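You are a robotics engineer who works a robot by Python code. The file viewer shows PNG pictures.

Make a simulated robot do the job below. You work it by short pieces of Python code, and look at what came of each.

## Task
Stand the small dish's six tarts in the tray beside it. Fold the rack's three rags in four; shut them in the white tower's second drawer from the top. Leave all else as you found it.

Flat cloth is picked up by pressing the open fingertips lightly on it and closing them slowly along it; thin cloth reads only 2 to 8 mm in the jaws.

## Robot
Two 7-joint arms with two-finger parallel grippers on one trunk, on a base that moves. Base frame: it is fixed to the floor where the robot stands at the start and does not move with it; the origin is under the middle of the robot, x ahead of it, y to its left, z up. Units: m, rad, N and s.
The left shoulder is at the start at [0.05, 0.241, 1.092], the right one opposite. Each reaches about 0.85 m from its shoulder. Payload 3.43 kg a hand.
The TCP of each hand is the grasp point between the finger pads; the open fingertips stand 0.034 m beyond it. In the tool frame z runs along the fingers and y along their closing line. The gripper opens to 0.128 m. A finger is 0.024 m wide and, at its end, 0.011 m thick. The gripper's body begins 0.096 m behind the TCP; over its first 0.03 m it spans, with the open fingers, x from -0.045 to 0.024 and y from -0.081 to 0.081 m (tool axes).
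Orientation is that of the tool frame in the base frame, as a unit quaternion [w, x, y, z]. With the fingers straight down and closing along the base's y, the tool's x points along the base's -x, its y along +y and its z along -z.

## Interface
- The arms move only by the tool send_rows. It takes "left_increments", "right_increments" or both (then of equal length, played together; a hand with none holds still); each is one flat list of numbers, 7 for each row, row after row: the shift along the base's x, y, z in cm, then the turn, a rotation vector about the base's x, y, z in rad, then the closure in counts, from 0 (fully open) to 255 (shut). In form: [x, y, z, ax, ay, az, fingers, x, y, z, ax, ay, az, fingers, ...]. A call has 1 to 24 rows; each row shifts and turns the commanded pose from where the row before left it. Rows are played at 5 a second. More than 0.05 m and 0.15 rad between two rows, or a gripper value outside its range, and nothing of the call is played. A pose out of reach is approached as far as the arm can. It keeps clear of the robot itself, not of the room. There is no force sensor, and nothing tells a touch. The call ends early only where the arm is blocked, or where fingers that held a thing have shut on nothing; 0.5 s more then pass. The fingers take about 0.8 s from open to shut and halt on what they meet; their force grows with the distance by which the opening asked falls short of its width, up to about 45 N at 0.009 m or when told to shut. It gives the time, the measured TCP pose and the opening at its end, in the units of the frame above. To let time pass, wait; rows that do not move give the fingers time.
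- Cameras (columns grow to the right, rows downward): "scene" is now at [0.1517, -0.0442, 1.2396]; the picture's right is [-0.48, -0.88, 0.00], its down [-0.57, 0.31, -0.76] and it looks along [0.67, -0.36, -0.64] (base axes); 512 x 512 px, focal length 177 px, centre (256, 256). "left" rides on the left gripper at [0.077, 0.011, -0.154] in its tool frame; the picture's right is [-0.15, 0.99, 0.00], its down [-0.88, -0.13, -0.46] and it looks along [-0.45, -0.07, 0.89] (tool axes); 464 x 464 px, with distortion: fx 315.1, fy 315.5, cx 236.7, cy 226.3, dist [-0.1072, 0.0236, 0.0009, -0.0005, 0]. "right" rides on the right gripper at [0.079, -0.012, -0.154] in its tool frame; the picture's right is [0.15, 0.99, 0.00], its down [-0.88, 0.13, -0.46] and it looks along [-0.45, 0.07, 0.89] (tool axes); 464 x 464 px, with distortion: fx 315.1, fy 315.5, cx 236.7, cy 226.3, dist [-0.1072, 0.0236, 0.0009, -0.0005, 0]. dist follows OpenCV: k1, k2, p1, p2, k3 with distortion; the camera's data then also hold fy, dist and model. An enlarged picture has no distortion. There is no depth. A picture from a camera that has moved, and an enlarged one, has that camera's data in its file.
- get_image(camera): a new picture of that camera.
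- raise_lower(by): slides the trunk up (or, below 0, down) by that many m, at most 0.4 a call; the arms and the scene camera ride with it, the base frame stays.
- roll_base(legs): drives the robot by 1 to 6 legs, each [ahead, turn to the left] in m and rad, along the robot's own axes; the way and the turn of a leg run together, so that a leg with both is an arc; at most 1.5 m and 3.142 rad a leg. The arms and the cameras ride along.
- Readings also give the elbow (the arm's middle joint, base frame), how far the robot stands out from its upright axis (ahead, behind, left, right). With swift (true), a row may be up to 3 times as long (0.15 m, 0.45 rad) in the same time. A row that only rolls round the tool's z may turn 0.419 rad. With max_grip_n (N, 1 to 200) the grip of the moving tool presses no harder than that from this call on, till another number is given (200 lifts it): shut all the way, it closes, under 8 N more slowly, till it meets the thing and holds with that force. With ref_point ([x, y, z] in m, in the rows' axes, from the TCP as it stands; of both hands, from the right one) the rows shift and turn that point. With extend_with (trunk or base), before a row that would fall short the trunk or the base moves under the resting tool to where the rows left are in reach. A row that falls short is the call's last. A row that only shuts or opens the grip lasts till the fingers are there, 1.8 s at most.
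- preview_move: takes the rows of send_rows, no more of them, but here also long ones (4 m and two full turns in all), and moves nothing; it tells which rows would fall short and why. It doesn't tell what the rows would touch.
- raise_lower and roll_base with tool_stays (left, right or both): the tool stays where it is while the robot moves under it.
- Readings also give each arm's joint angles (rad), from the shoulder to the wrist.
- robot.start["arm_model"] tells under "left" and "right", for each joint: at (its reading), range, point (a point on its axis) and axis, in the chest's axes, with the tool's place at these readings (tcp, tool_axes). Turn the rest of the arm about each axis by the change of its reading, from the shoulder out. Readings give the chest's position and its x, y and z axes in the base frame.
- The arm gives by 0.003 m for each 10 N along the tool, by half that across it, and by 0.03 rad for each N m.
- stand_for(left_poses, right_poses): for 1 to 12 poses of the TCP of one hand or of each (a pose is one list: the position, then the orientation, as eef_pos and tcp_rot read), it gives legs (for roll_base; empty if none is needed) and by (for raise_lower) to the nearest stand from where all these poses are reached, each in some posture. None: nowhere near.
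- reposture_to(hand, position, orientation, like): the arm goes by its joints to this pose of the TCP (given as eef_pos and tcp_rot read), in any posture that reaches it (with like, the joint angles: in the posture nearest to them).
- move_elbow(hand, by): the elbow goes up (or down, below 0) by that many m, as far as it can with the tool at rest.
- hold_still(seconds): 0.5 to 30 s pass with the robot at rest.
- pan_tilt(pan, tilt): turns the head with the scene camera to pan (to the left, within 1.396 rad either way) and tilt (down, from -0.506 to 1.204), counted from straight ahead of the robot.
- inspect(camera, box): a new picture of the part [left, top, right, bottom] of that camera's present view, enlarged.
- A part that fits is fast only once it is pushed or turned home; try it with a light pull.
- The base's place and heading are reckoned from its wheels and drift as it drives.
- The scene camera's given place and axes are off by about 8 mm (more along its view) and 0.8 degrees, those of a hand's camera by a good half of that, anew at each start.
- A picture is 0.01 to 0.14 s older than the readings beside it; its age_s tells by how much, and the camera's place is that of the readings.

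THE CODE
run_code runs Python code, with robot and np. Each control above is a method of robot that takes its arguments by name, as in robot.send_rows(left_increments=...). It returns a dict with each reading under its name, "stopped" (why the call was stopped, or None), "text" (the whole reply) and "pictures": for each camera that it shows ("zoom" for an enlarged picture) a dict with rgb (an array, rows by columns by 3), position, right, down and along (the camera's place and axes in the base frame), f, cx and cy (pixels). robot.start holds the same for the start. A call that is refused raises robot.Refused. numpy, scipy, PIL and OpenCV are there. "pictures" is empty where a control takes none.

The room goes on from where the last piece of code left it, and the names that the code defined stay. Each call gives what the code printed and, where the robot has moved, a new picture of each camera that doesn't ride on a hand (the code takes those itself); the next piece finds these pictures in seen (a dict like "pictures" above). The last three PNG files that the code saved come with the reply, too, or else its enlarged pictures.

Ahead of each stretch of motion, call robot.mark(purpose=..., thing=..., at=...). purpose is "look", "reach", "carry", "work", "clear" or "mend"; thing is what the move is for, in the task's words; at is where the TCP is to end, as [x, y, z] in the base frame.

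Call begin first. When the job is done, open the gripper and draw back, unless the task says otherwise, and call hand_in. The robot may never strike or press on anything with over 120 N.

Request:
begin()

```text
The code runs in /workdir/runs/start0.
time: 0.0
left_eef_pos: [0.3011, -0.0488, 0.668]
left_tcp_rot: [0.0, -0.001, 1.0, 0.0]
left_width: 0.128
left_joint angles: [0.817, 0.093, -1.461, 1.726, 0.829, -1.695, 1.543]
left_elbow: [0.278, 0.25, 0.881]
right_eef_pos: [0.2901, -0.409, 0.6221]
right_tcp_rot: [0.0, -0.002, 1.0, -0.002]
right_width: 0.128
right_joint angles: [-0.346, 0.972, -0.066, 1.955, 0.866, -1.41, 0.354]
right_elbow: [0.009, -0.496, 0.919]
trunk travel left (down, up): [-0.263, 0.138]
robot x, y, heading: [0.0023, -0.0004, -0.004]
stands out: [0.35, 0.28, 0.3, 0.57]
chest position: [-0.0, 0.0, 1.0916]
chest axes: [[1.0, 0.0, 0.0], [0.0, 1.0, 0.0], [0.0, 0.0, 1.0]]
head pan, tilt: [-0.496, 0.7]
at 0 s; pictures: scene
```

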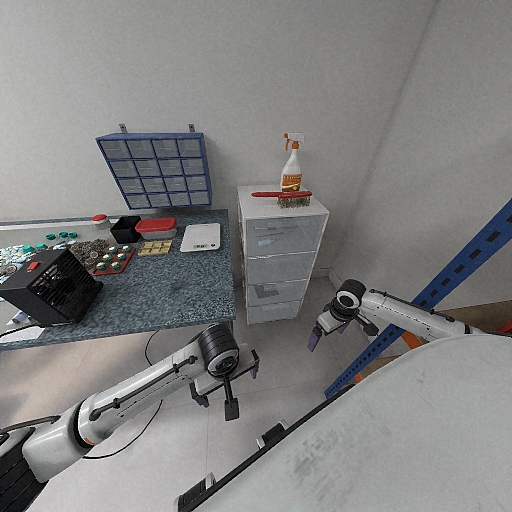

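```python
import json
print({k:(v if k not in ('pictures','text') else None) for k,v in robot.start.items()})
print([m for m in dir(robot) if not m.startswith('_')])
r=robot.inspect(camera='scene', box=[0,170,256,350])
print(r['text'])
r=robot.inspect(camera='scene', box=[200,120,400,340])
```

```text
{'stopped': None, 'text': None, 'time': 0.0, 'left_eef_pos': [0.3011, -0.0488, 0.668], 'left_tcp_rot': [0.0, -0.001, 1.0, 0.0], 'left_width': 0.128, 'left_joint angles': [0.817, 0.093, -1.461, 1.726, 0.829, -1.695, 1.543], 'left_elbow': [0.278, 0.25, 0.881], 'right_eef_pos': [0.2901, -0.409, 0.6221], 'right_tcp_rot': [0.0, -0.002, 1.0, -0.002], 'right_width': 0.128, 'right_joint angles': [-0.346, 0.972, -0.066, 1.955, 0.866, -1.41, 0.354], 'right_elbow': [0.009, -0.496, 0.919], 'trunk travel left (down, up)': [-0.263, 0.138], 'robot x, y, heading': [0.0023, -0.0004, -0.004], 'stands out': [0.35, 0.28, 0.3, 0.57], 'chest position': [-0.0, 0.0, 1.0916], 'chest axes': [[1.0, 0.0, 0.0], [0.0, 1.0, 0.0], [0.0, 0.0, 1.0]], 'head pan, tilt': [-0.496, 0.7], 'pictures': None, 'arm_model': {'left': {'at': [0.81699, 0.09215, -1.46067, 1.72561, 0.82903, -1.69402, 1.54374], 'range': [[-1.15192, 2.96706], [-0.40143, 2.56563], [-2.56563, 2.56563], [0.03491, 2.51327], [-2.86234, 2.86234], [-2.00713, 2.00713], [-3.00197, 3.00197]], 'point': [[0.05, 0.1768, 0.0], [0.05, 0.2412, 0.0], [0.1175, 0.2497, -0.0634], [0.2779, 0.2499, -0.2109], [0.2954, 0.1534, -0.2126], [0.3012, -0.049, -0.1876], [0.3011, -0.0489, -0.2426]], 'axis': [[0.0, -1.0, 0.0], [0.6844, 0.0, 0.7291], [-0.726, -0.0921, 0.6815], [-0.6729, -0.1095, -0.7316], [-0.0283, 0.9921, -0.1224], [-0.9996, -0.0285, 0.0003], [0.0003, -0.0005, 1.0]], 'slides': [False, False, False, False, False, False, False], 'tcp': [0.3011, -0.0489, -0.4236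], 'tool_axes': [[-1.0, -0.0013, 0.0003], [-0.0013, 1.0, 0.0005], [-0.0003, 0.0005, -1.0]]}, 'right': {'at': [-0.3447, 0.97215, -0.06632, 1.95459, 0.86621, -1.40988, 0.3536], 'range': [[-1.15192, 2.96706], [-0.40143, 2.56563], [-2.56563, 2.56563], [0.03491, 2.51327], [-2.86234, 2.86234], [-2.00713, 2.00713], [-3.00197, 3.00197]], 'point': [[0.05, -0.1767, 0.0], [0.05, -0.2411, 0.0], [0.0323, -0.318, -0.0493], [0.0094, -0.4965, -0.1722], [0.1015, -0.4785, -0.2005], [0.2902, -0.4083, -0.2335], [0.2902, -0.4085, -0.2885]], 'axis': [[0.0, -1.0, 0.0], [-0.9412, 0.0, 0.338], [-0.1905, -0.8261, -0.5304], [0.3409, -0.5623, 0.7534], [0.9249, 0.344, -0.1618], [0.3489, -0.9371, 0.0024], [-0.0006, -0.0028, -1.0]], 'slides': [False, False, False, False, False, False, False], 'tcp': [0.2901, -0.409, -0.4695], 'tool_axes': [[-1.0, -0.0029, 0.0006], [-0.0029, 1.0, -0.0028], [-0.0006, -0.0028, -1.0]]}}}
['Refused', 'start']
2.00 times; it has an f, cx and cy of its own
at 0 s; pictures: 002_zoom.png, 003_zoom.png
```

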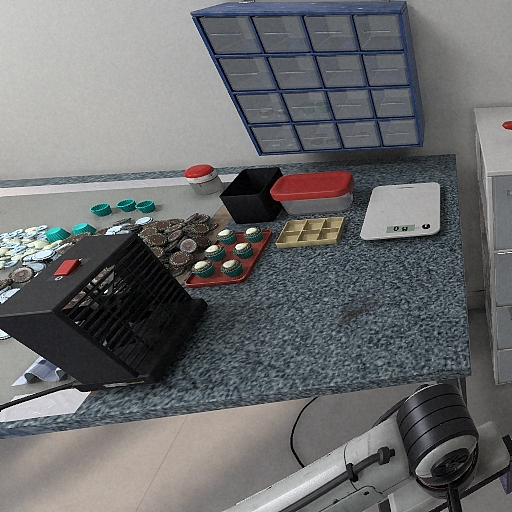

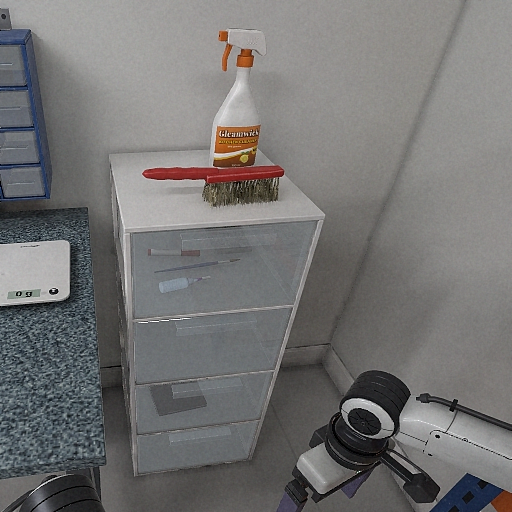

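```python
from PIL import Image
r=robot.inspect(camera='scene', box=[85,210,185,290])
for c in ['left','right']:
    r=robot.get_image(camera=c)
    print(r['text'])
    Image.fromarray(r['pictures'][c]['rgb']).save(f'{c}.png')
r=robot.inspect(camera='scene', box=[85,210,185,290])
Image.fromarray(r['pictures']['zoom']['rgb']).save('z.png')
print({k:v for k,v in r['pictures']['zoom'].items() if k!='rgb'})
print({k:v for k,v in robot.start['pictures']['scene'].items() if k!='rgb'})
```

```text
taken
taken
{'position': array([ 0.1517, -0.0442,  1.2396]), 'right': array([-0.4759, -0.8795,  0.    ]), 'down': array([-0.567 ,  0.3068, -0.7645]), 'along': array([ 0.6723, -0.3638, -0.6447]), 'f': 907.8, 'cx': 875.5, 'cy': 286.7, 'age_s': 0.095}
{'position': array([ 0.1517, -0.0442,  1.2396]), 'right': array([-0.4759, -0.8795,  0.    ]), 'down': array([-0.567 ,  0.3068, -0.7645]), 'along': array([ 0.6723, -0.3638, -0.6447]), 'f': 177.3, 'cx': 256.0, 'cy': 256.0, 'age_s': 0.095}
at 0 s; pictures: left.png, right.png, z.png
```

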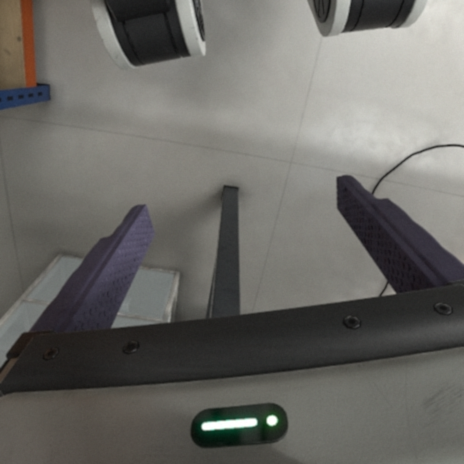

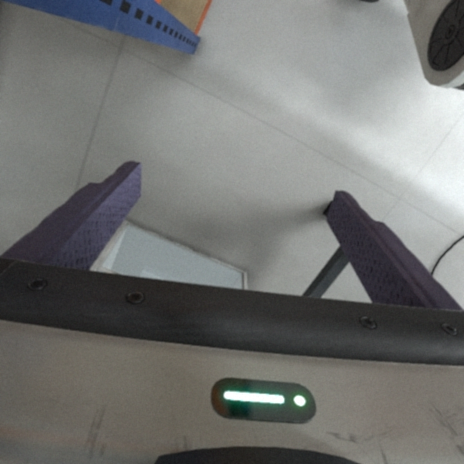

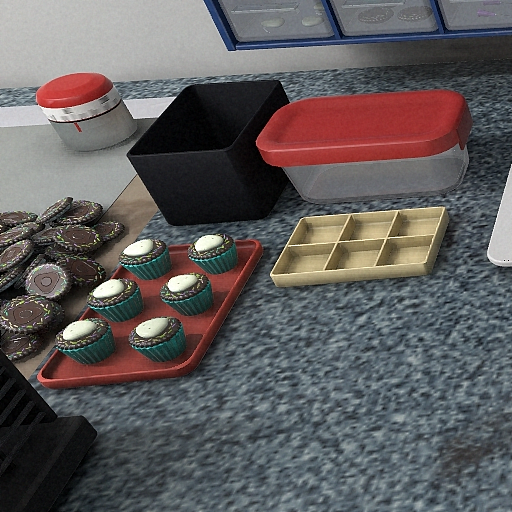

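```python
import cv2
from scipy.spatial.transform import Rotation as Rot
from PIL import Image, ImageDraw
def save(p,name): Image.fromarray(p['rgb'] if isinstance(p,dict) else p).save(name)
def ray(p,u,v):
    if p.get('dist') is not None:
        K=np.array([[p['f'],0,p['cx']],[0,p.get('fy',p['f']),p['cy']],[0,0,1.]])
        x,y=cv2.undistortPoints(np.array([[[u,v]]],float),K,np.array(p['dist'],float))[0,0]
    else:
        x=(u-p['cx'])/p['f']; y=(v-p['cy'])/p['f']
    d=np.array(p['along'])+x*np.array(p['right'])+y*np.array(p['down'])
    return np.array(p['position'],float), d/np.linalg.norm(d)
def onz(p,u,v,z):
    o,d=ray(p,u,v); return o+d*(z-o[2])/d[2]
def proj(p,P):
    P=np.atleast_2d(P)-np.array(p['position'])
    X=np.stack([P@np.array(p['right']),P@np.array(p['down']),P@np.array(p['along'])],1)
    if p.get('dist') is not None:
        K=np.array([[p['f'],0,p['cx']],[0,p.get('fy',p['f']),p['cy']],[0,0,1.]])
        return cv2.projectPoints(X,np.zeros(3),np.zeros(3),K,np.array(p['dist'],float))[0][:,0]
    return np.stack([p['cx']+p['f']*X[:,0]/X[:,2],p['cy']+p['f']*X[:,1]/X[:,2]],1)
def tri(obs):
    A=np.zeros((3,3));b=np.zeros(3);rs=[]
    for p,u,v in obs:
        o,d=ray(p,u,v);M=np.eye(3)-np.outer(d,d);A+=M;b+=M@o;rs.append((o,M))
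    X=np.linalg.solve(A,b)
    return X,[float(np.linalg.norm(M@(X-o))) for o,M in rs]
def zoom(cam,box,name=None):
    p=robot.inspect(camera=cam,box=list(box))['pictures']['zoom']
    if name: save(p,name)
    return p
def img(cam,name=None):
    p=robot.get_image(camera=cam)['pictures'][cam]
    if name: save(p,name)
    return p
np.set_printoptions(precision=4,suppress=True)
S0=img('scene'); Z0=zoom('scene',[85,210,185,290]); Z0b=zoom('scene',[200,120,400,340]); Z0c=zoom('scene',[0,170,256,350])
robot.mark(purpose='look',thing="the rack's rags",at=[0.2901,-0.409,0.6221])
r=robot.pan_tilt(pan=-1.39,tilt=0.5)
print(r['text'])
S1=img('scene','s.png')
```

```text
time: 1.6
left_eef_pos: [0.3011, -0.0488, 0.6679]
left_tcp_rot: [0.0, -0.001, 1.0, 0.0]
left_width: 0.128
left_joint angles: [0.817, 0.093, -1.461, 1.726, 0.829, -1.695, 1.543]
left_elbow: [0.278, 0.25, 0.881]
right_eef_pos: [0.2901, -0.409, 0.6221]
right_tcp_rot: [0.0, -0.002, 1.0, -0.002]
right_width: 0.128
right_joint angles: [-0.346, 0.972, -0.066, 1.955, 0.866, -1.41, 0.354]
right_elbow: [0.009, -0.496, 0.919]
trunk travel left (down, up): [-0.263, 0.138]
robot x, y, heading: [0.0023, -0.0004, -0.004]
stands out: [0.35, 0.28, 0.3, 0.57]
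chest position: [-0.0, 0.0, 1.0916]
chest axes: [[1.0, 0.0, 0.0], [0.0, 1.0, 0.0], [0.0, 0.0, 1.0]]
head pan, tilt: [-1.389, 0.499]
at 2 s; pictures: scene, s.png
```

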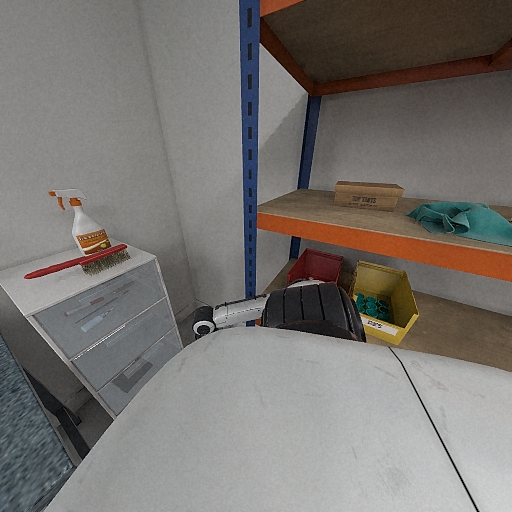

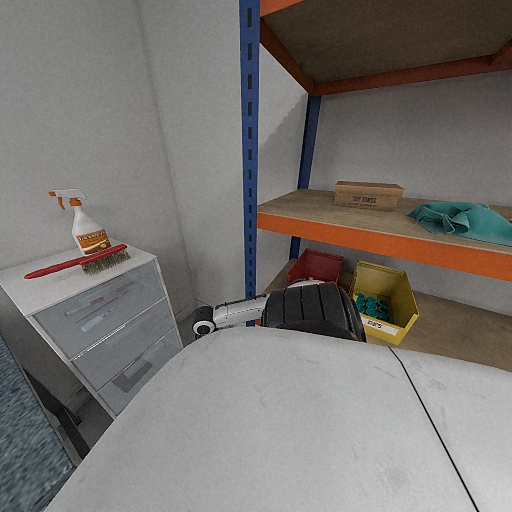

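```python
Z1=zoom('scene',[392,160,512,280],'z.png')
Z1b=zoom('scene',[240,100,512,372],'z2.png')
print({k:v for k,v in S1.items() if k!='rgb'})
robot.mark(purpose='look',thing="room to fold the rags",at=[0.2901,-0.409,0.6221])
r=robot.pan_tilt(pan=0.7,tilt=0.6)
S2=img('scene')
print({k:v for k,v in S2.items() if k!='rgb'})
```

```text
{'position': array([ 0.088 , -0.0985,  1.2591]), 'right': array([-0.9836, -0.1801,  0.    ]), 'down': array([-0.0862,  0.4707, -0.8781]), 'along': array([ 0.1581, -0.8637, -0.4785]), 'f': 177.3, 'cx': 256.0, 'cy': 256.0, 'age_s': 0.069}
{'position': array([0.1442, 0.0624, 1.249 ]), 'right': array([ 0.6433, -0.7656,  0.    ]), 'down': array([-0.4332, -0.364 , -0.8245]), 'along': array([ 0.6313,  0.5304, -0.5658]), 'f': 177.3, 'cx': 256.0, 'cy': 256.0, 'age_s': 0.07}
at 4 s; pictures: scene, z.png, z2.png
```

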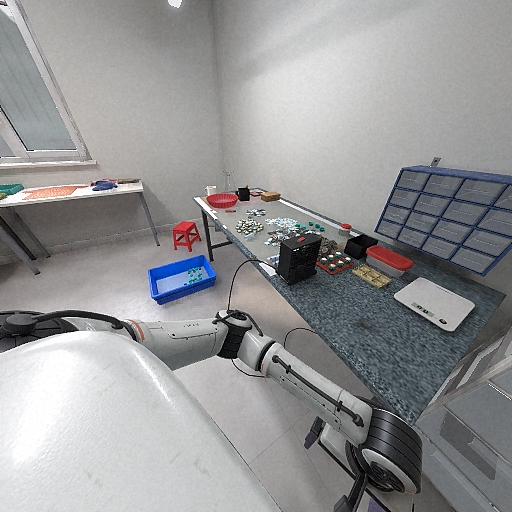

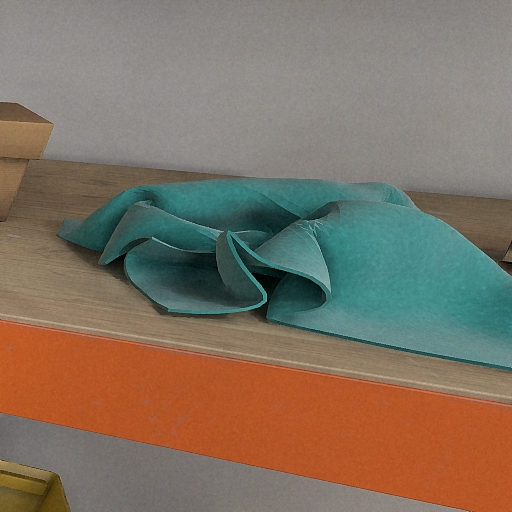

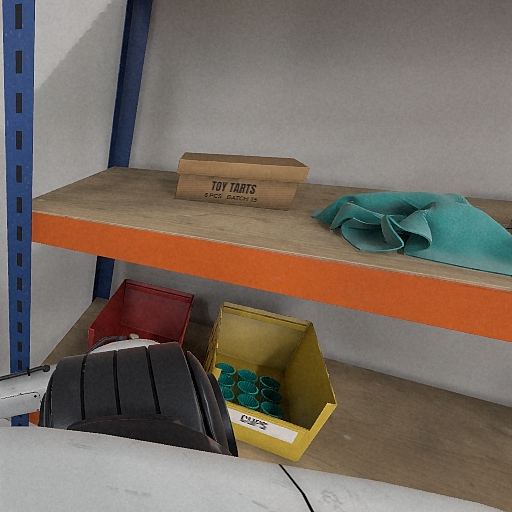

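```python
Z2=zoom('scene',[310,235,400,305],'z.png')
Z2b=zoom('scene',[0,130,256,330],'z2.png')
Z2c=zoom('scene',[256,200,512,456],'z3.png')
```

```text
at 4 s; pictures: z.png, z2.png, z3.png
```

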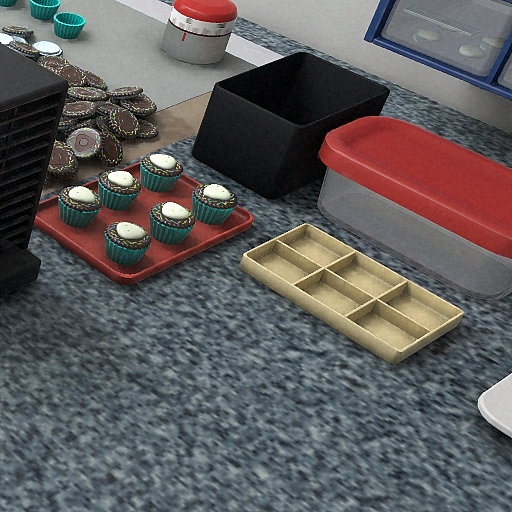

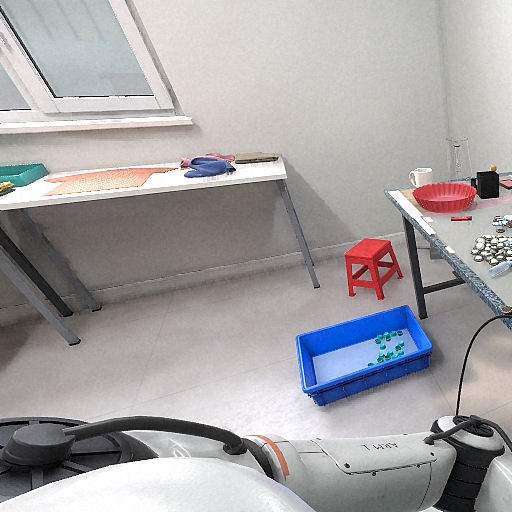

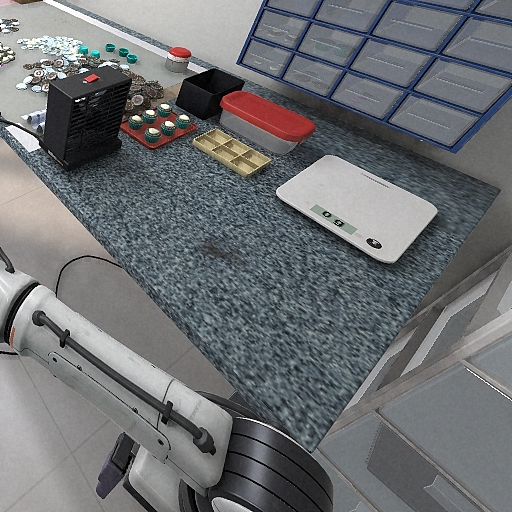

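```python
print('near right',tri([(Z0c,470,373),(Z2c,315,449)]))
print('far right',tri([(Z0c,455,154),(Z2c,500,190)]))
for a,b in [((271,276),(243,254)),((430,265),(400,352)),((447,207),(464,313)),((301,217),(306,223))]:
    print('tray',tri([(Z0,*a),(Z2,*b)]))
for a,b in [((78,327),(79,194)),((108,288),(121,177)),((140,246),(163,161)),((152,327),(130,230)),((182,282),(175,209)),((208,242),(217,190))]:
    print('tart',tri([(Z0,*a),(Z2,*b)]))
Z1c=None
print('tower fr',tri([(Z0b,324,216),(S1,155,257)]))
print('tower fl',tri([(Z0b,121,230),(S1,26,316)]))
```

```text
near right (array([ 0.4491, -0.1292,  0.7271]), [0.0008713272400456196, 0.0008713272400457374])
far right (array([ 1.1843, -0.3919,  0.7213]), [0.009892785060649362, 0.00989278506064927])
tray (array([0.9535, 0.1333, 0.7201]), [0.006562619577062672, 0.006562619577062805])
tray (array([0.9253, 0.0077, 0.7057]), [0.0057130488494116765, 0.005713048849411605])
tray (array([ 0.9878, -0.0212,  0.7209]), [0.0074948058394236445, 0.007494805839423723])
tray (array([1.023 , 0.1029, 0.7286]), [0.007887432707352319, 0.007887432707352319])
tart (array([0.9337, 0.2692, 0.732 ]), [0.008039238279160088, 0.008039238279160364])
tart (array([0.9692, 0.2476, 0.7402]), [0.0067740747728524155, 0.006774074772852439])
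tart (array([1.0221, 0.2277, 0.7402]), [0.00794310605345901, 0.007943106053458632])
tart (array([0.8974, 0.2129, 0.739 ]), [0.006353239899333708, 0.006353239899333846])
tart (array([0.9546, 0.1946, 0.7372]), [0.006207181388328483, 0.006207181388328548])
tart (array([1.0058, 0.1755, 0.7385]), [0.006441110025914687, 0.006441110025914847])
tower fr (array([ 0.6443, -0.6866,  0.8782]), [0.0056165118174072454, 0.005616511817407238])
tower fl (array([ 0.9145, -0.3748,  0.7983]), [0.0041303416600440394, 0.004130341660043867])
at 4 s; pictures: none, as the robot has not moved
```

```python
import time
def mosaic(box=(0,0,512,512),k=4,cam='scene'):
    # stitched enlarged picture, k times
    step=512//k
    l,t,r_,b=box
    nx=int(np.ceil((r_-l)/step)); ny=int(np.ceil((b-t)/step))
    l=min(l,512-nx*step); t=min(t,512-ny*step)
    out=np.zeros((ny*512,nx*512,3),np.uint8); first=None
    for j in range(ny):
        for i in range(nx):
            p=robot.inspect(camera=cam,box=[l+i*step,t+j*step,l+(i+1)*step,t+(j+1)*step])['pictures']['zoom']
            if first is None: first=dict(p)
            out[j*512:(j+1)*512,i*512:(i+1)*512]=p['rgb']
    first['rgb']=out
    return first
t0=time.time()
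M2=mosaic((128,128,512,512),4)
print(time.time()-t0, {k:v for k,v in M2.items() if k!='rgb'})
save(M2,'m.png')
```

```text
5.077283143997192 {'position': array([0.1442, 0.0624, 1.249 ]), 'right': array([ 0.6433, -0.7656,  0.    ]), 'down': array([-0.4332, -0.364 , -0.8245]), 'along': array([ 0.6313,  0.5304, -0.5658]), 'f': 709.2, 'cx': 512.0, 'cy': 512.0, 'age_s': 0.07}
at 4 s; pictures: m.png
```

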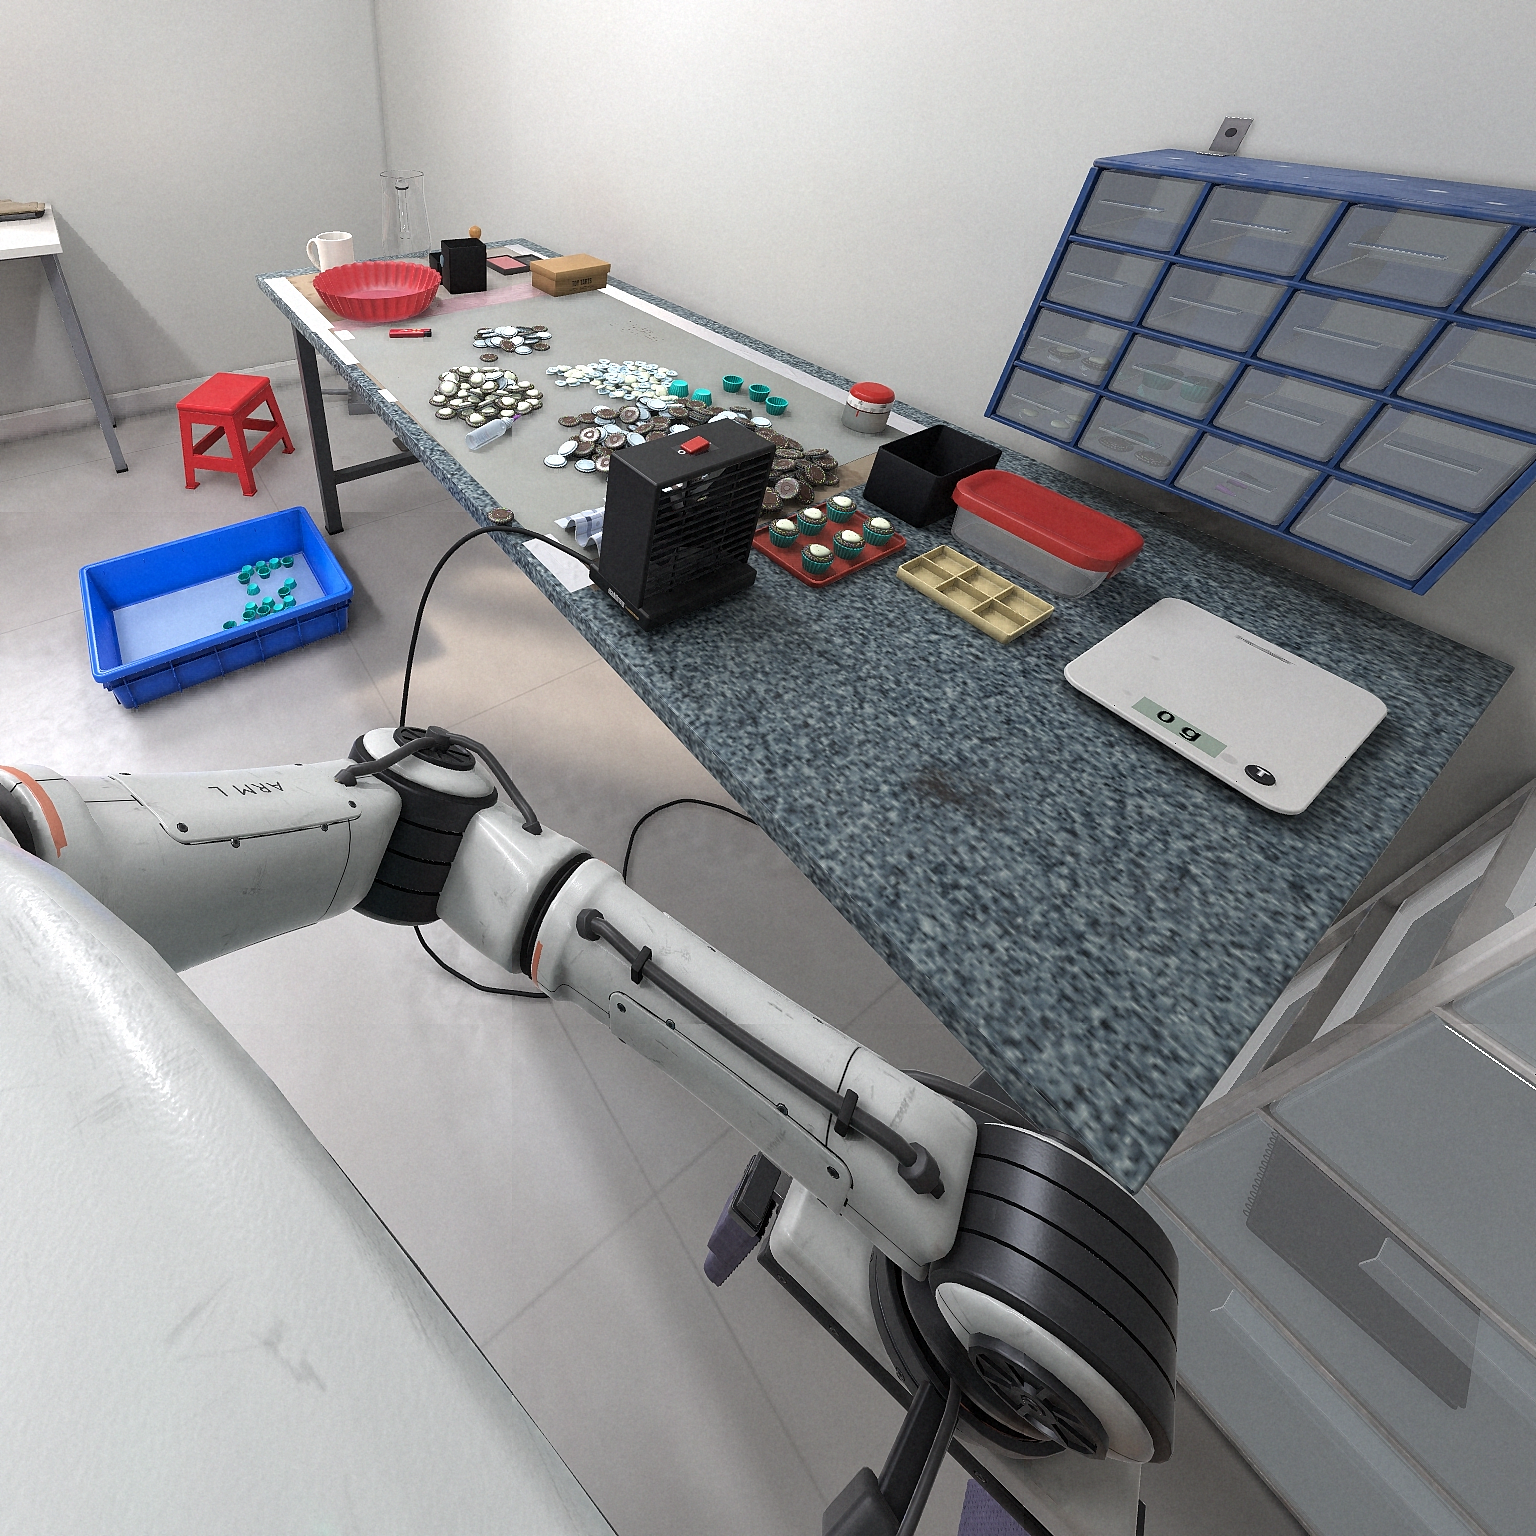

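```python
robot.mark(purpose='look',thing="the six tarts and the tray",at=[0.3011,-0.0488,0.668])
r=robot.pan_tilt(pan=-0.1,tilt=0.75)
M3=mosaic((0,0,512,512),4)
print({k:v for k,v in M3.items() if k!='rgb'})
save(M3['rgb'][300:1800,300:2048],'m.png')
```

```text
{'position': array([ 0.16  , -0.0089,  1.2349]), 'right': array([-0.098 , -0.9952,  0.    ]), 'down': array([-0.6798,  0.067 , -0.7303]), 'along': array([ 0.7268, -0.0716, -0.6831]), 'f': 709.2, 'cx': 1024.0, 'cy': 1024.0, 'age_s': 0.074}
at 6 s; pictures: scene, m.png
```

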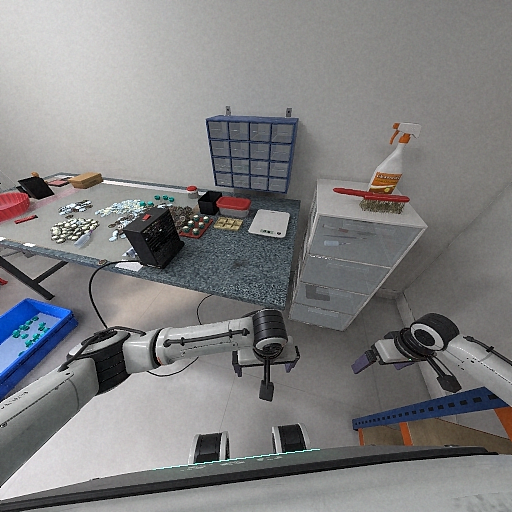

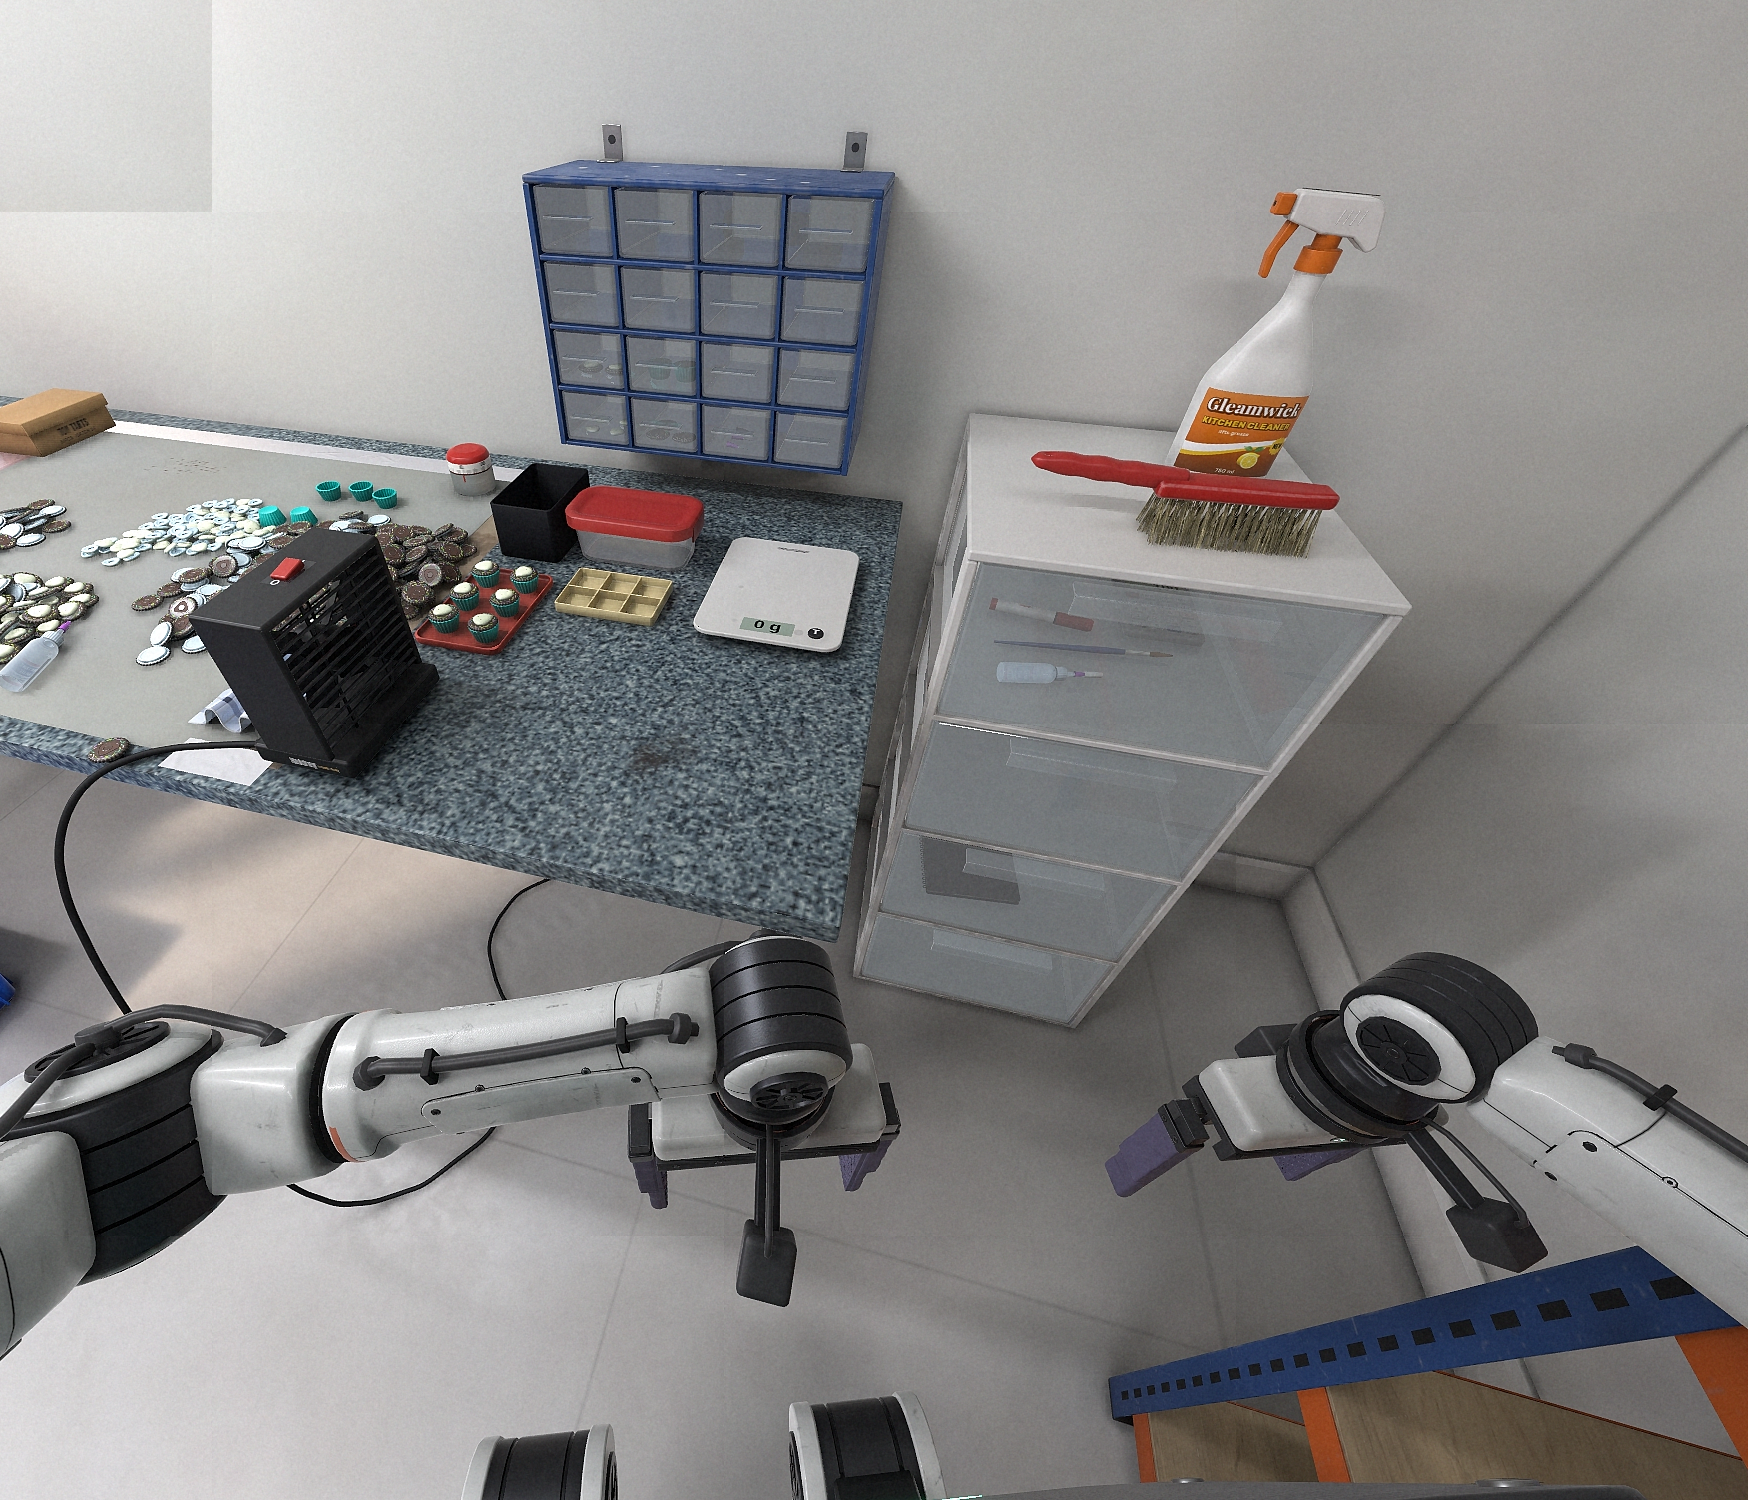

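```python
from scipy.optimize import least_squares
def Rm(p): return np.stack([p['right'],p['down'],p['along']],1).astype(float)
def Km(p): return np.array([[p['f'],0,p['cx']],[0,p['f'],p['cy']],[0,0,1.]])
def orth(R):
    U,_,V=np.linalg.svd(R); return U@V
def virt(p,dirv,f=700,n=900):
    a=np.array(dirv,float);a/=np.linalg.norm(a);r=np.cross(a,[0,0,1]);r/=np.linalg.norm(r);d=np.cross(a,r)
    Rv=np.stack([r,d,a],1);Kv=np.array([[f,0,n/2],[0,f,n/2],[0,0,1]])
    H=Km(p)@orth(Rm(p)).T@Rv@np.linalg.inv(Kv)
    T=np.array([[1,0,-.5],[0,1,-.5],[0,0,1]])
    im=cv2.warpPerspective(p['rgb'],T@H@np.linalg.inv(T),(n,n),flags=cv2.INTER_LINEAR|cv2.WARP_INVERSE_MAP)
    return im,H
sift=cv2.SIFT_create(6000)
def match(pa,pb,dirv,f=700,n=900):
    ia,Ha=virt(pa,dirv,f,n);ib,Hb=virt(pb,dirv,f,n)
    ka,da=sift.detectAndCompute(cv2.cvtColor(ia,cv2.COLOR_RGB2GRAY),None);kb,db=sift.detectAndCompute(cv2.cvtColor(ib,cv2.COLOR_RGB2GRAY),None)
    if da is None or db is None: return np.zeros((0,2)),np.zeros((0,2))
    m=[x for x,y in cv2.BFMatcher().knnMatch(da,db,k=2) if x.distance<0.7*y.distance]
    if not m: return np.zeros((0,2)),np.zeros((0,2))
    A=np.array([ka[x.queryIdx].pt for x in m])+.25;B=np.array([kb[x.trainIdx].pt for x in m])+.25
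    f_=lambda H,P:cv2.perspectiveTransform(P[None],H)[0]
    return f_(Ha,A),f_(Hb,B)
pairs=[]
for pa,pb,dv,f in [(M2,M3,[0.75,0.1,-0.55],700),(M2,M3,[0.6,0.8,-0.45],700),(M2,M3,[0.2,0.2,-0.5],500),(M2,M3,[1,0,-0.2],700),(Z0,M3,[0.85,0.15,-0.52],900),(Z0,M2,[0.85,0.15,-0.52],900),(Z0b,M3,[0.6,-0.5,-0.45],500),(Z0c,M2,[0.75,0.1,-0.55],400),(Z0c,M3,[0.75,0.1,-0.55],400),(S1,M3,[0.6,-0.5,-0.45],300)]:
    A,B=match(pa,pb,dv,f); print(len(A)); pairs.append((pa,pb,A,B))
def corr(p,x):
    R=orth(Rm(p)); return np.array(p['position'])+R@x[3:6], R@Rot.from_rotvec(x[:3]).as_matrix()
def rays(p,R,P):
    d=np.c_[(P[:,0]-p['cx'])/p['f'],(P[:,1]-p['cy'])/p['f'],np.ones(len(P))]@R.T
    return d/np.linalg.norm(d,axis=1)[:,None]
def epi(x,pairs):
    out=[]
    for pa,pb,A,B in pairs:
        if len(A)==0: continue
        oa,Ra=corr(pa,x);ob,Rb=corr(pb,x);da=rays(pa,Ra,A);db=rays(pb,Rb,B)
        t=ob-oa;n=np.cross(t,da);n/=np.linalg.norm(n,axis=1)[:,None]
        out.append((n*db).sum(1))
    return np.concatenate(out)
res=least_squares(lambda x:np.r_[epi(x,pairs)/0.001,x[:3]/0.014,x[3:]/0.008],np.zeros(6),loss='cauchy')
print(res.x, np.median(abs(epi(res.x,pairs))), np.median(abs(epi(0*res.x,pairs))))
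print(np.sqrt(np.diag(np.linalg.inv(res.jac.T@res.jac))))
for pr in pairs:
    if len(pr[2]): print(np.median(epi(res.x,[pr])),np.median(abs(epi(res.x,[pr]))))
```

```text
2529
732
1700
1295
914
845
608
397
490
39
[-0.004  -0.0071 -0.0178  0.0021  0.0019  0.0006] 0.00012955640532252843 0.011607125651318662
[0.0002 0.0009 0.0007 0.0002 0.0019 0.0079]
2.3042628934377696e-06 0.0001281498785148938
2.0114410888061318e-05 0.00015671523582586055
-6.46999509693047e-06 0.0001275059544094126
7.874695633569573e-06 0.0001163860317565657
-9.215454259525746e-06 9.273961181696655e-05
6.898026491453102e-06 9.241343953170222e-05
-3.125232747047679e-05 0.00015762810919162096
6.462809657103996e-06 0.00025436915405557814
-5.149053762587563e-06 0.0002697900724190072
0.0006436629167160812 0.004459342044297071
at 6 s; pictures: none, as the robot has not moved
```

```python
XS=res.x.copy()
def fix(p,x=None):
    x=XS if x is None else x
    o,R=corr(p,x);q=dict(p);q['position']=o;q['right'],q['down'],q['along']=R.T;return q
def trimany(pa,pb,A,B):
    oa=pa['position'];ob=pb['position'];da=rays(pa,Rm(pa),A);db=rays(pb,Rm(pb),B)
    w=oa-ob;b=(da*db).sum(1);d=da@w;e=db@w;s=(b*e-d)/(1-b*b);t=(e-b*d)/(1-b*b)
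    Pa=oa+s[:,None]*da;Pb=ob+t[:,None]*db
    return (Pa+Pb)/2,np.linalg.norm(Pa-Pb,axis=1)
for k in [0,5,7]:
    pa,pb,A,B=pairs[k];P,e=trimany(fix(pa),fix(pb),A,B)
    m=(e<0.001)&(abs(P[:,2]-0.72)<0.04)&(P[:,0]<0.9)&(P[:,0]>0.45)&(P[:,1]>-0.15)&(P[:,1]<0.2)
    Q=P[m];f=least_squares(lambda c:(c[0]+c[1]*(Q[:,0]-.7)+c[2]*Q[:,1]-Q[:,2])/0.002,[.72,0,0],loss='cauchy');print(m.sum(),f.x)
F3=fix(M3);F2=fix(M2)
def qR(q): return Rot.from_quat([q[1],q[2],q[3],q[0]]).as_matrix()
def Rq(R):
    q=Rot.from_matrix(R).as_quat();return [q[3],q[0],q[1],q[2]]
def draw(p,pts,name,crop=None,sc=1,col=(255,0,0)):
    im=Image.fromarray(p['rgb']); uv=proj(p,np.array(pts))
    if crop is None: crop=(0,0,im.width,im.height)
    im=im.crop(crop).resize((int((crop[2]-crop[0])*sc),int((crop[3]-crop[1])*sc)),Image.LANCZOS); d=ImageDraw.Draw(im)
    for u,v in uv:
        u=(u-crop[0])*sc;v=(v-crop[1])*sc;d.ellipse([u-2,v-2,u+2,v+2],fill=col)
    im.save(name)
pts=[]
for h in ['left','right']:
    R=qR(r[h+'_tcp_rot']);t=np.array(r[h+'_eef_pos'])
    for sy in(-1,1):
        for sx in(-1,1):
            for th in (0,0.011):
                pts.append(t+R@np.array([sx*0.012,sy*(0.064+th),0.034]))
draw(F3,pts,'a.png',crop=(880,1300,1700,1560),sc=2)
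```

```text
1657 [0.7162 0.0008 0.0004]
707 [ 0.7167 -0.0008 -0.0009]
250 [0.7169 0.0032 0.0006]
at 6 s; pictures: a.png
```

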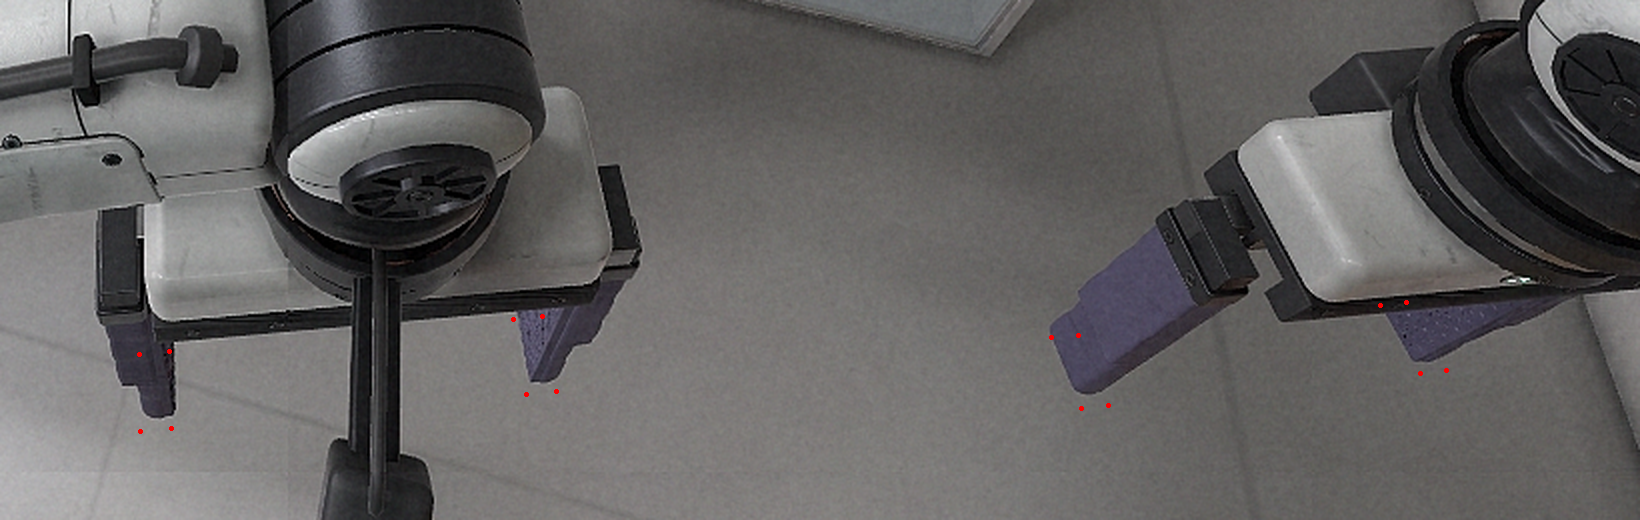

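```python
ZB=0.717
o3=lambda u,v,z: onz(F3,u+300,v+300,z)
print('bench nr',o3(838,925,ZB),'fr',o3(902,501,ZB),'front left',o3(0,716,ZB),'far-left',o3(130,400,ZB))
print('heater',o3(362,778,ZB),o3(438,680,ZB),o3(262,757,ZB))
print('heater top',tri([(F3,300+231,300+628),(F2,659,480)]),tri([(F3,300+375,300+534),(F2,772,441)]))
print('scale',o3(693,628,ZB+.015),o3(840,652,ZB+.015))
FZ0b=fix(Z0b);FS1=fix(S1)
print('tower top fl',tri([(F3,300+968,300+550),(FZ0b,121,230)]),tri([(F3,300+968,300+550),(FS1,26,316)]))
print('tower top fr',tri([(F3,300+1411,300+606),(FZ0b,324,216)]),tri([(F3,300+1411,300+606),(FS1,155,257)]))
print('tower bottom',o3(854,976,0),o3(1075,1027,0))
print('room corner',o3(1283,903,0),o3(1425,1290,0), o3(1195,885,0))
print('rack foot',o3(1110,1378,0),o3(1110,1418,0))
print('wheels',o3(540,1430,0.12),o3(860,1395,0.12))
FZ1b=fix(Z1b)
```

```text
bench nr [ 0.4589 -0.1328  0.717 ] fr [ 1.2015 -0.385   0.717 ] front left [0.7719 0.7057 0.717 ] far-left [1.7409 1.0598 0.717 ]
heater [0.6531 0.2994 0.717 ] [0.7997 0.2571 0.717 ] [0.6895 0.4071 0.717 ]
heater top (array([0.5462, 0.264 , 0.9724]), [0.001870904043792277, 0.0018709040437923704]) (array([0.8472, 0.289 , 0.8735]), [4.675471122741152e-06, 4.67547112222477e-06])
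scale [ 0.8586 -0.0343  0.732 ] [ 0.7996 -0.2015  0.732 ]
tower top fl (array([ 0.7247, -0.2857,  0.9013]), [0.001363015659897754, 0.0013630156598974765]) (array([ 0.8295, -0.3364,  0.8387]), [0.0026171698420838817, 0.0026171698420842044])
tower top fr (array([ 0.6378, -0.6656,  0.8808]), [0.0012015904530391446, 0.0012015904530392216]) (array([ 0.6488, -0.68  ,  0.8733]), [0.0007141874897889205, 0.0007141874897886719])
tower bottom [ 0.7692 -0.3109  0.    ] [ 0.6463 -0.6772  0.    ]
room corner [ 0.8565 -1.2071  0.    ] [ 0.2557 -1.0004  0.    ] [ 0.9108 -1.0533  0.    ]
rack foot [ 0.2043 -0.5225  0.    ] [ 0.1688 -0.505   0.    ]
wheels [0.2097 0.1811 0.12  ] [ 0.209 -0.18   0.12 ]
at 6 s; pictures: none, as the robot has not moved
```

```python
for z in [0.95,1.0,1.05]:
    print(z,'front',onz(FZ1b,33,207,z),onz(FZ1b,511,279,z),'back',onz(FZ1b,112,167,z),onz(FZ1b,350,190,z))
# post: pixels along its front-left edge in the last view, and in the view to the right
for uv in [(1110,1378),(1370,1314),(1640,1247)]:
    o,d=ray(F3,uv[0]+300,uv[1]+300);print(o,d)
for uv in [(239,2),(243,200),(245,295)]:
    o,d=ray(FS1,*uv);print('L',o,d, np.degrees(np.arctan2(d[1],d[0])))
for uv in [(261,2),(258,200),(256,295)]:
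    o,d=ray(FS1,*uv);print('R',o,d, np.degrees(np.arctan2(d[1],d[0])))
save(M3['rgb'][1500:2048,1300:2048],'a.png')
save(cv2.resize(S1['rgb'],None,fx=2.5,fy=2.5,interpolation=cv2.INTER_CUBIC),'b.png')
```

```text
0.95 front [ 0.3069 -1.286   0.95  ] [-0.811  -0.9358  0.95  ] back [ 0.0096 -2.374   0.95  ] [-1.0649 -1.9461  0.95  ]
1.0 front [ 0.2709 -1.0927  1.    ] [-0.665  -0.7995  1.    ] back [ 0.022  -2.0036  1.    ] [-0.8775 -1.6453  1.    ]
1.05 front [ 0.235  -0.8994  1.05  ] [-0.519  -0.6632  1.05  ] back [ 0.0344 -1.6332  1.05  ] [-0.6902 -1.3446  1.05  ]
[ 0.159  -0.0109  1.2331] [ 0.0339 -0.383  -0.9231]
[ 0.159  -0.0109  1.2331] [ 0.0515 -0.5863 -0.8085]
[ 0.159  -0.0109  1.2331] [ 0.0646 -0.7338 -0.6763]
L [ 0.0859 -0.0985  1.2572] [ 0.2333 -0.8666  0.4411] -74.93292723381356
L [ 0.0859 -0.0985  1.2572] [ 0.2564 -0.9464 -0.1962] -74.84036625424487
L [ 0.0859 -0.0985  1.2572] [ 0.1975 -0.7262 -0.6585] -74.78377072966612
R [ 0.0859 -0.0985  1.2572] [ 0.164  -0.8816  0.4426] -79.4643982820844
R [ 0.0859 -0.0985  1.2572] [ 0.1779 -0.9644 -0.1957] -79.54731382391229
R [ 0.0859 -0.0985  1.2572] [ 0.1384 -0.7393 -0.659 ] -79.39305133460155
at 6 s; pictures: a.png, b.png
```

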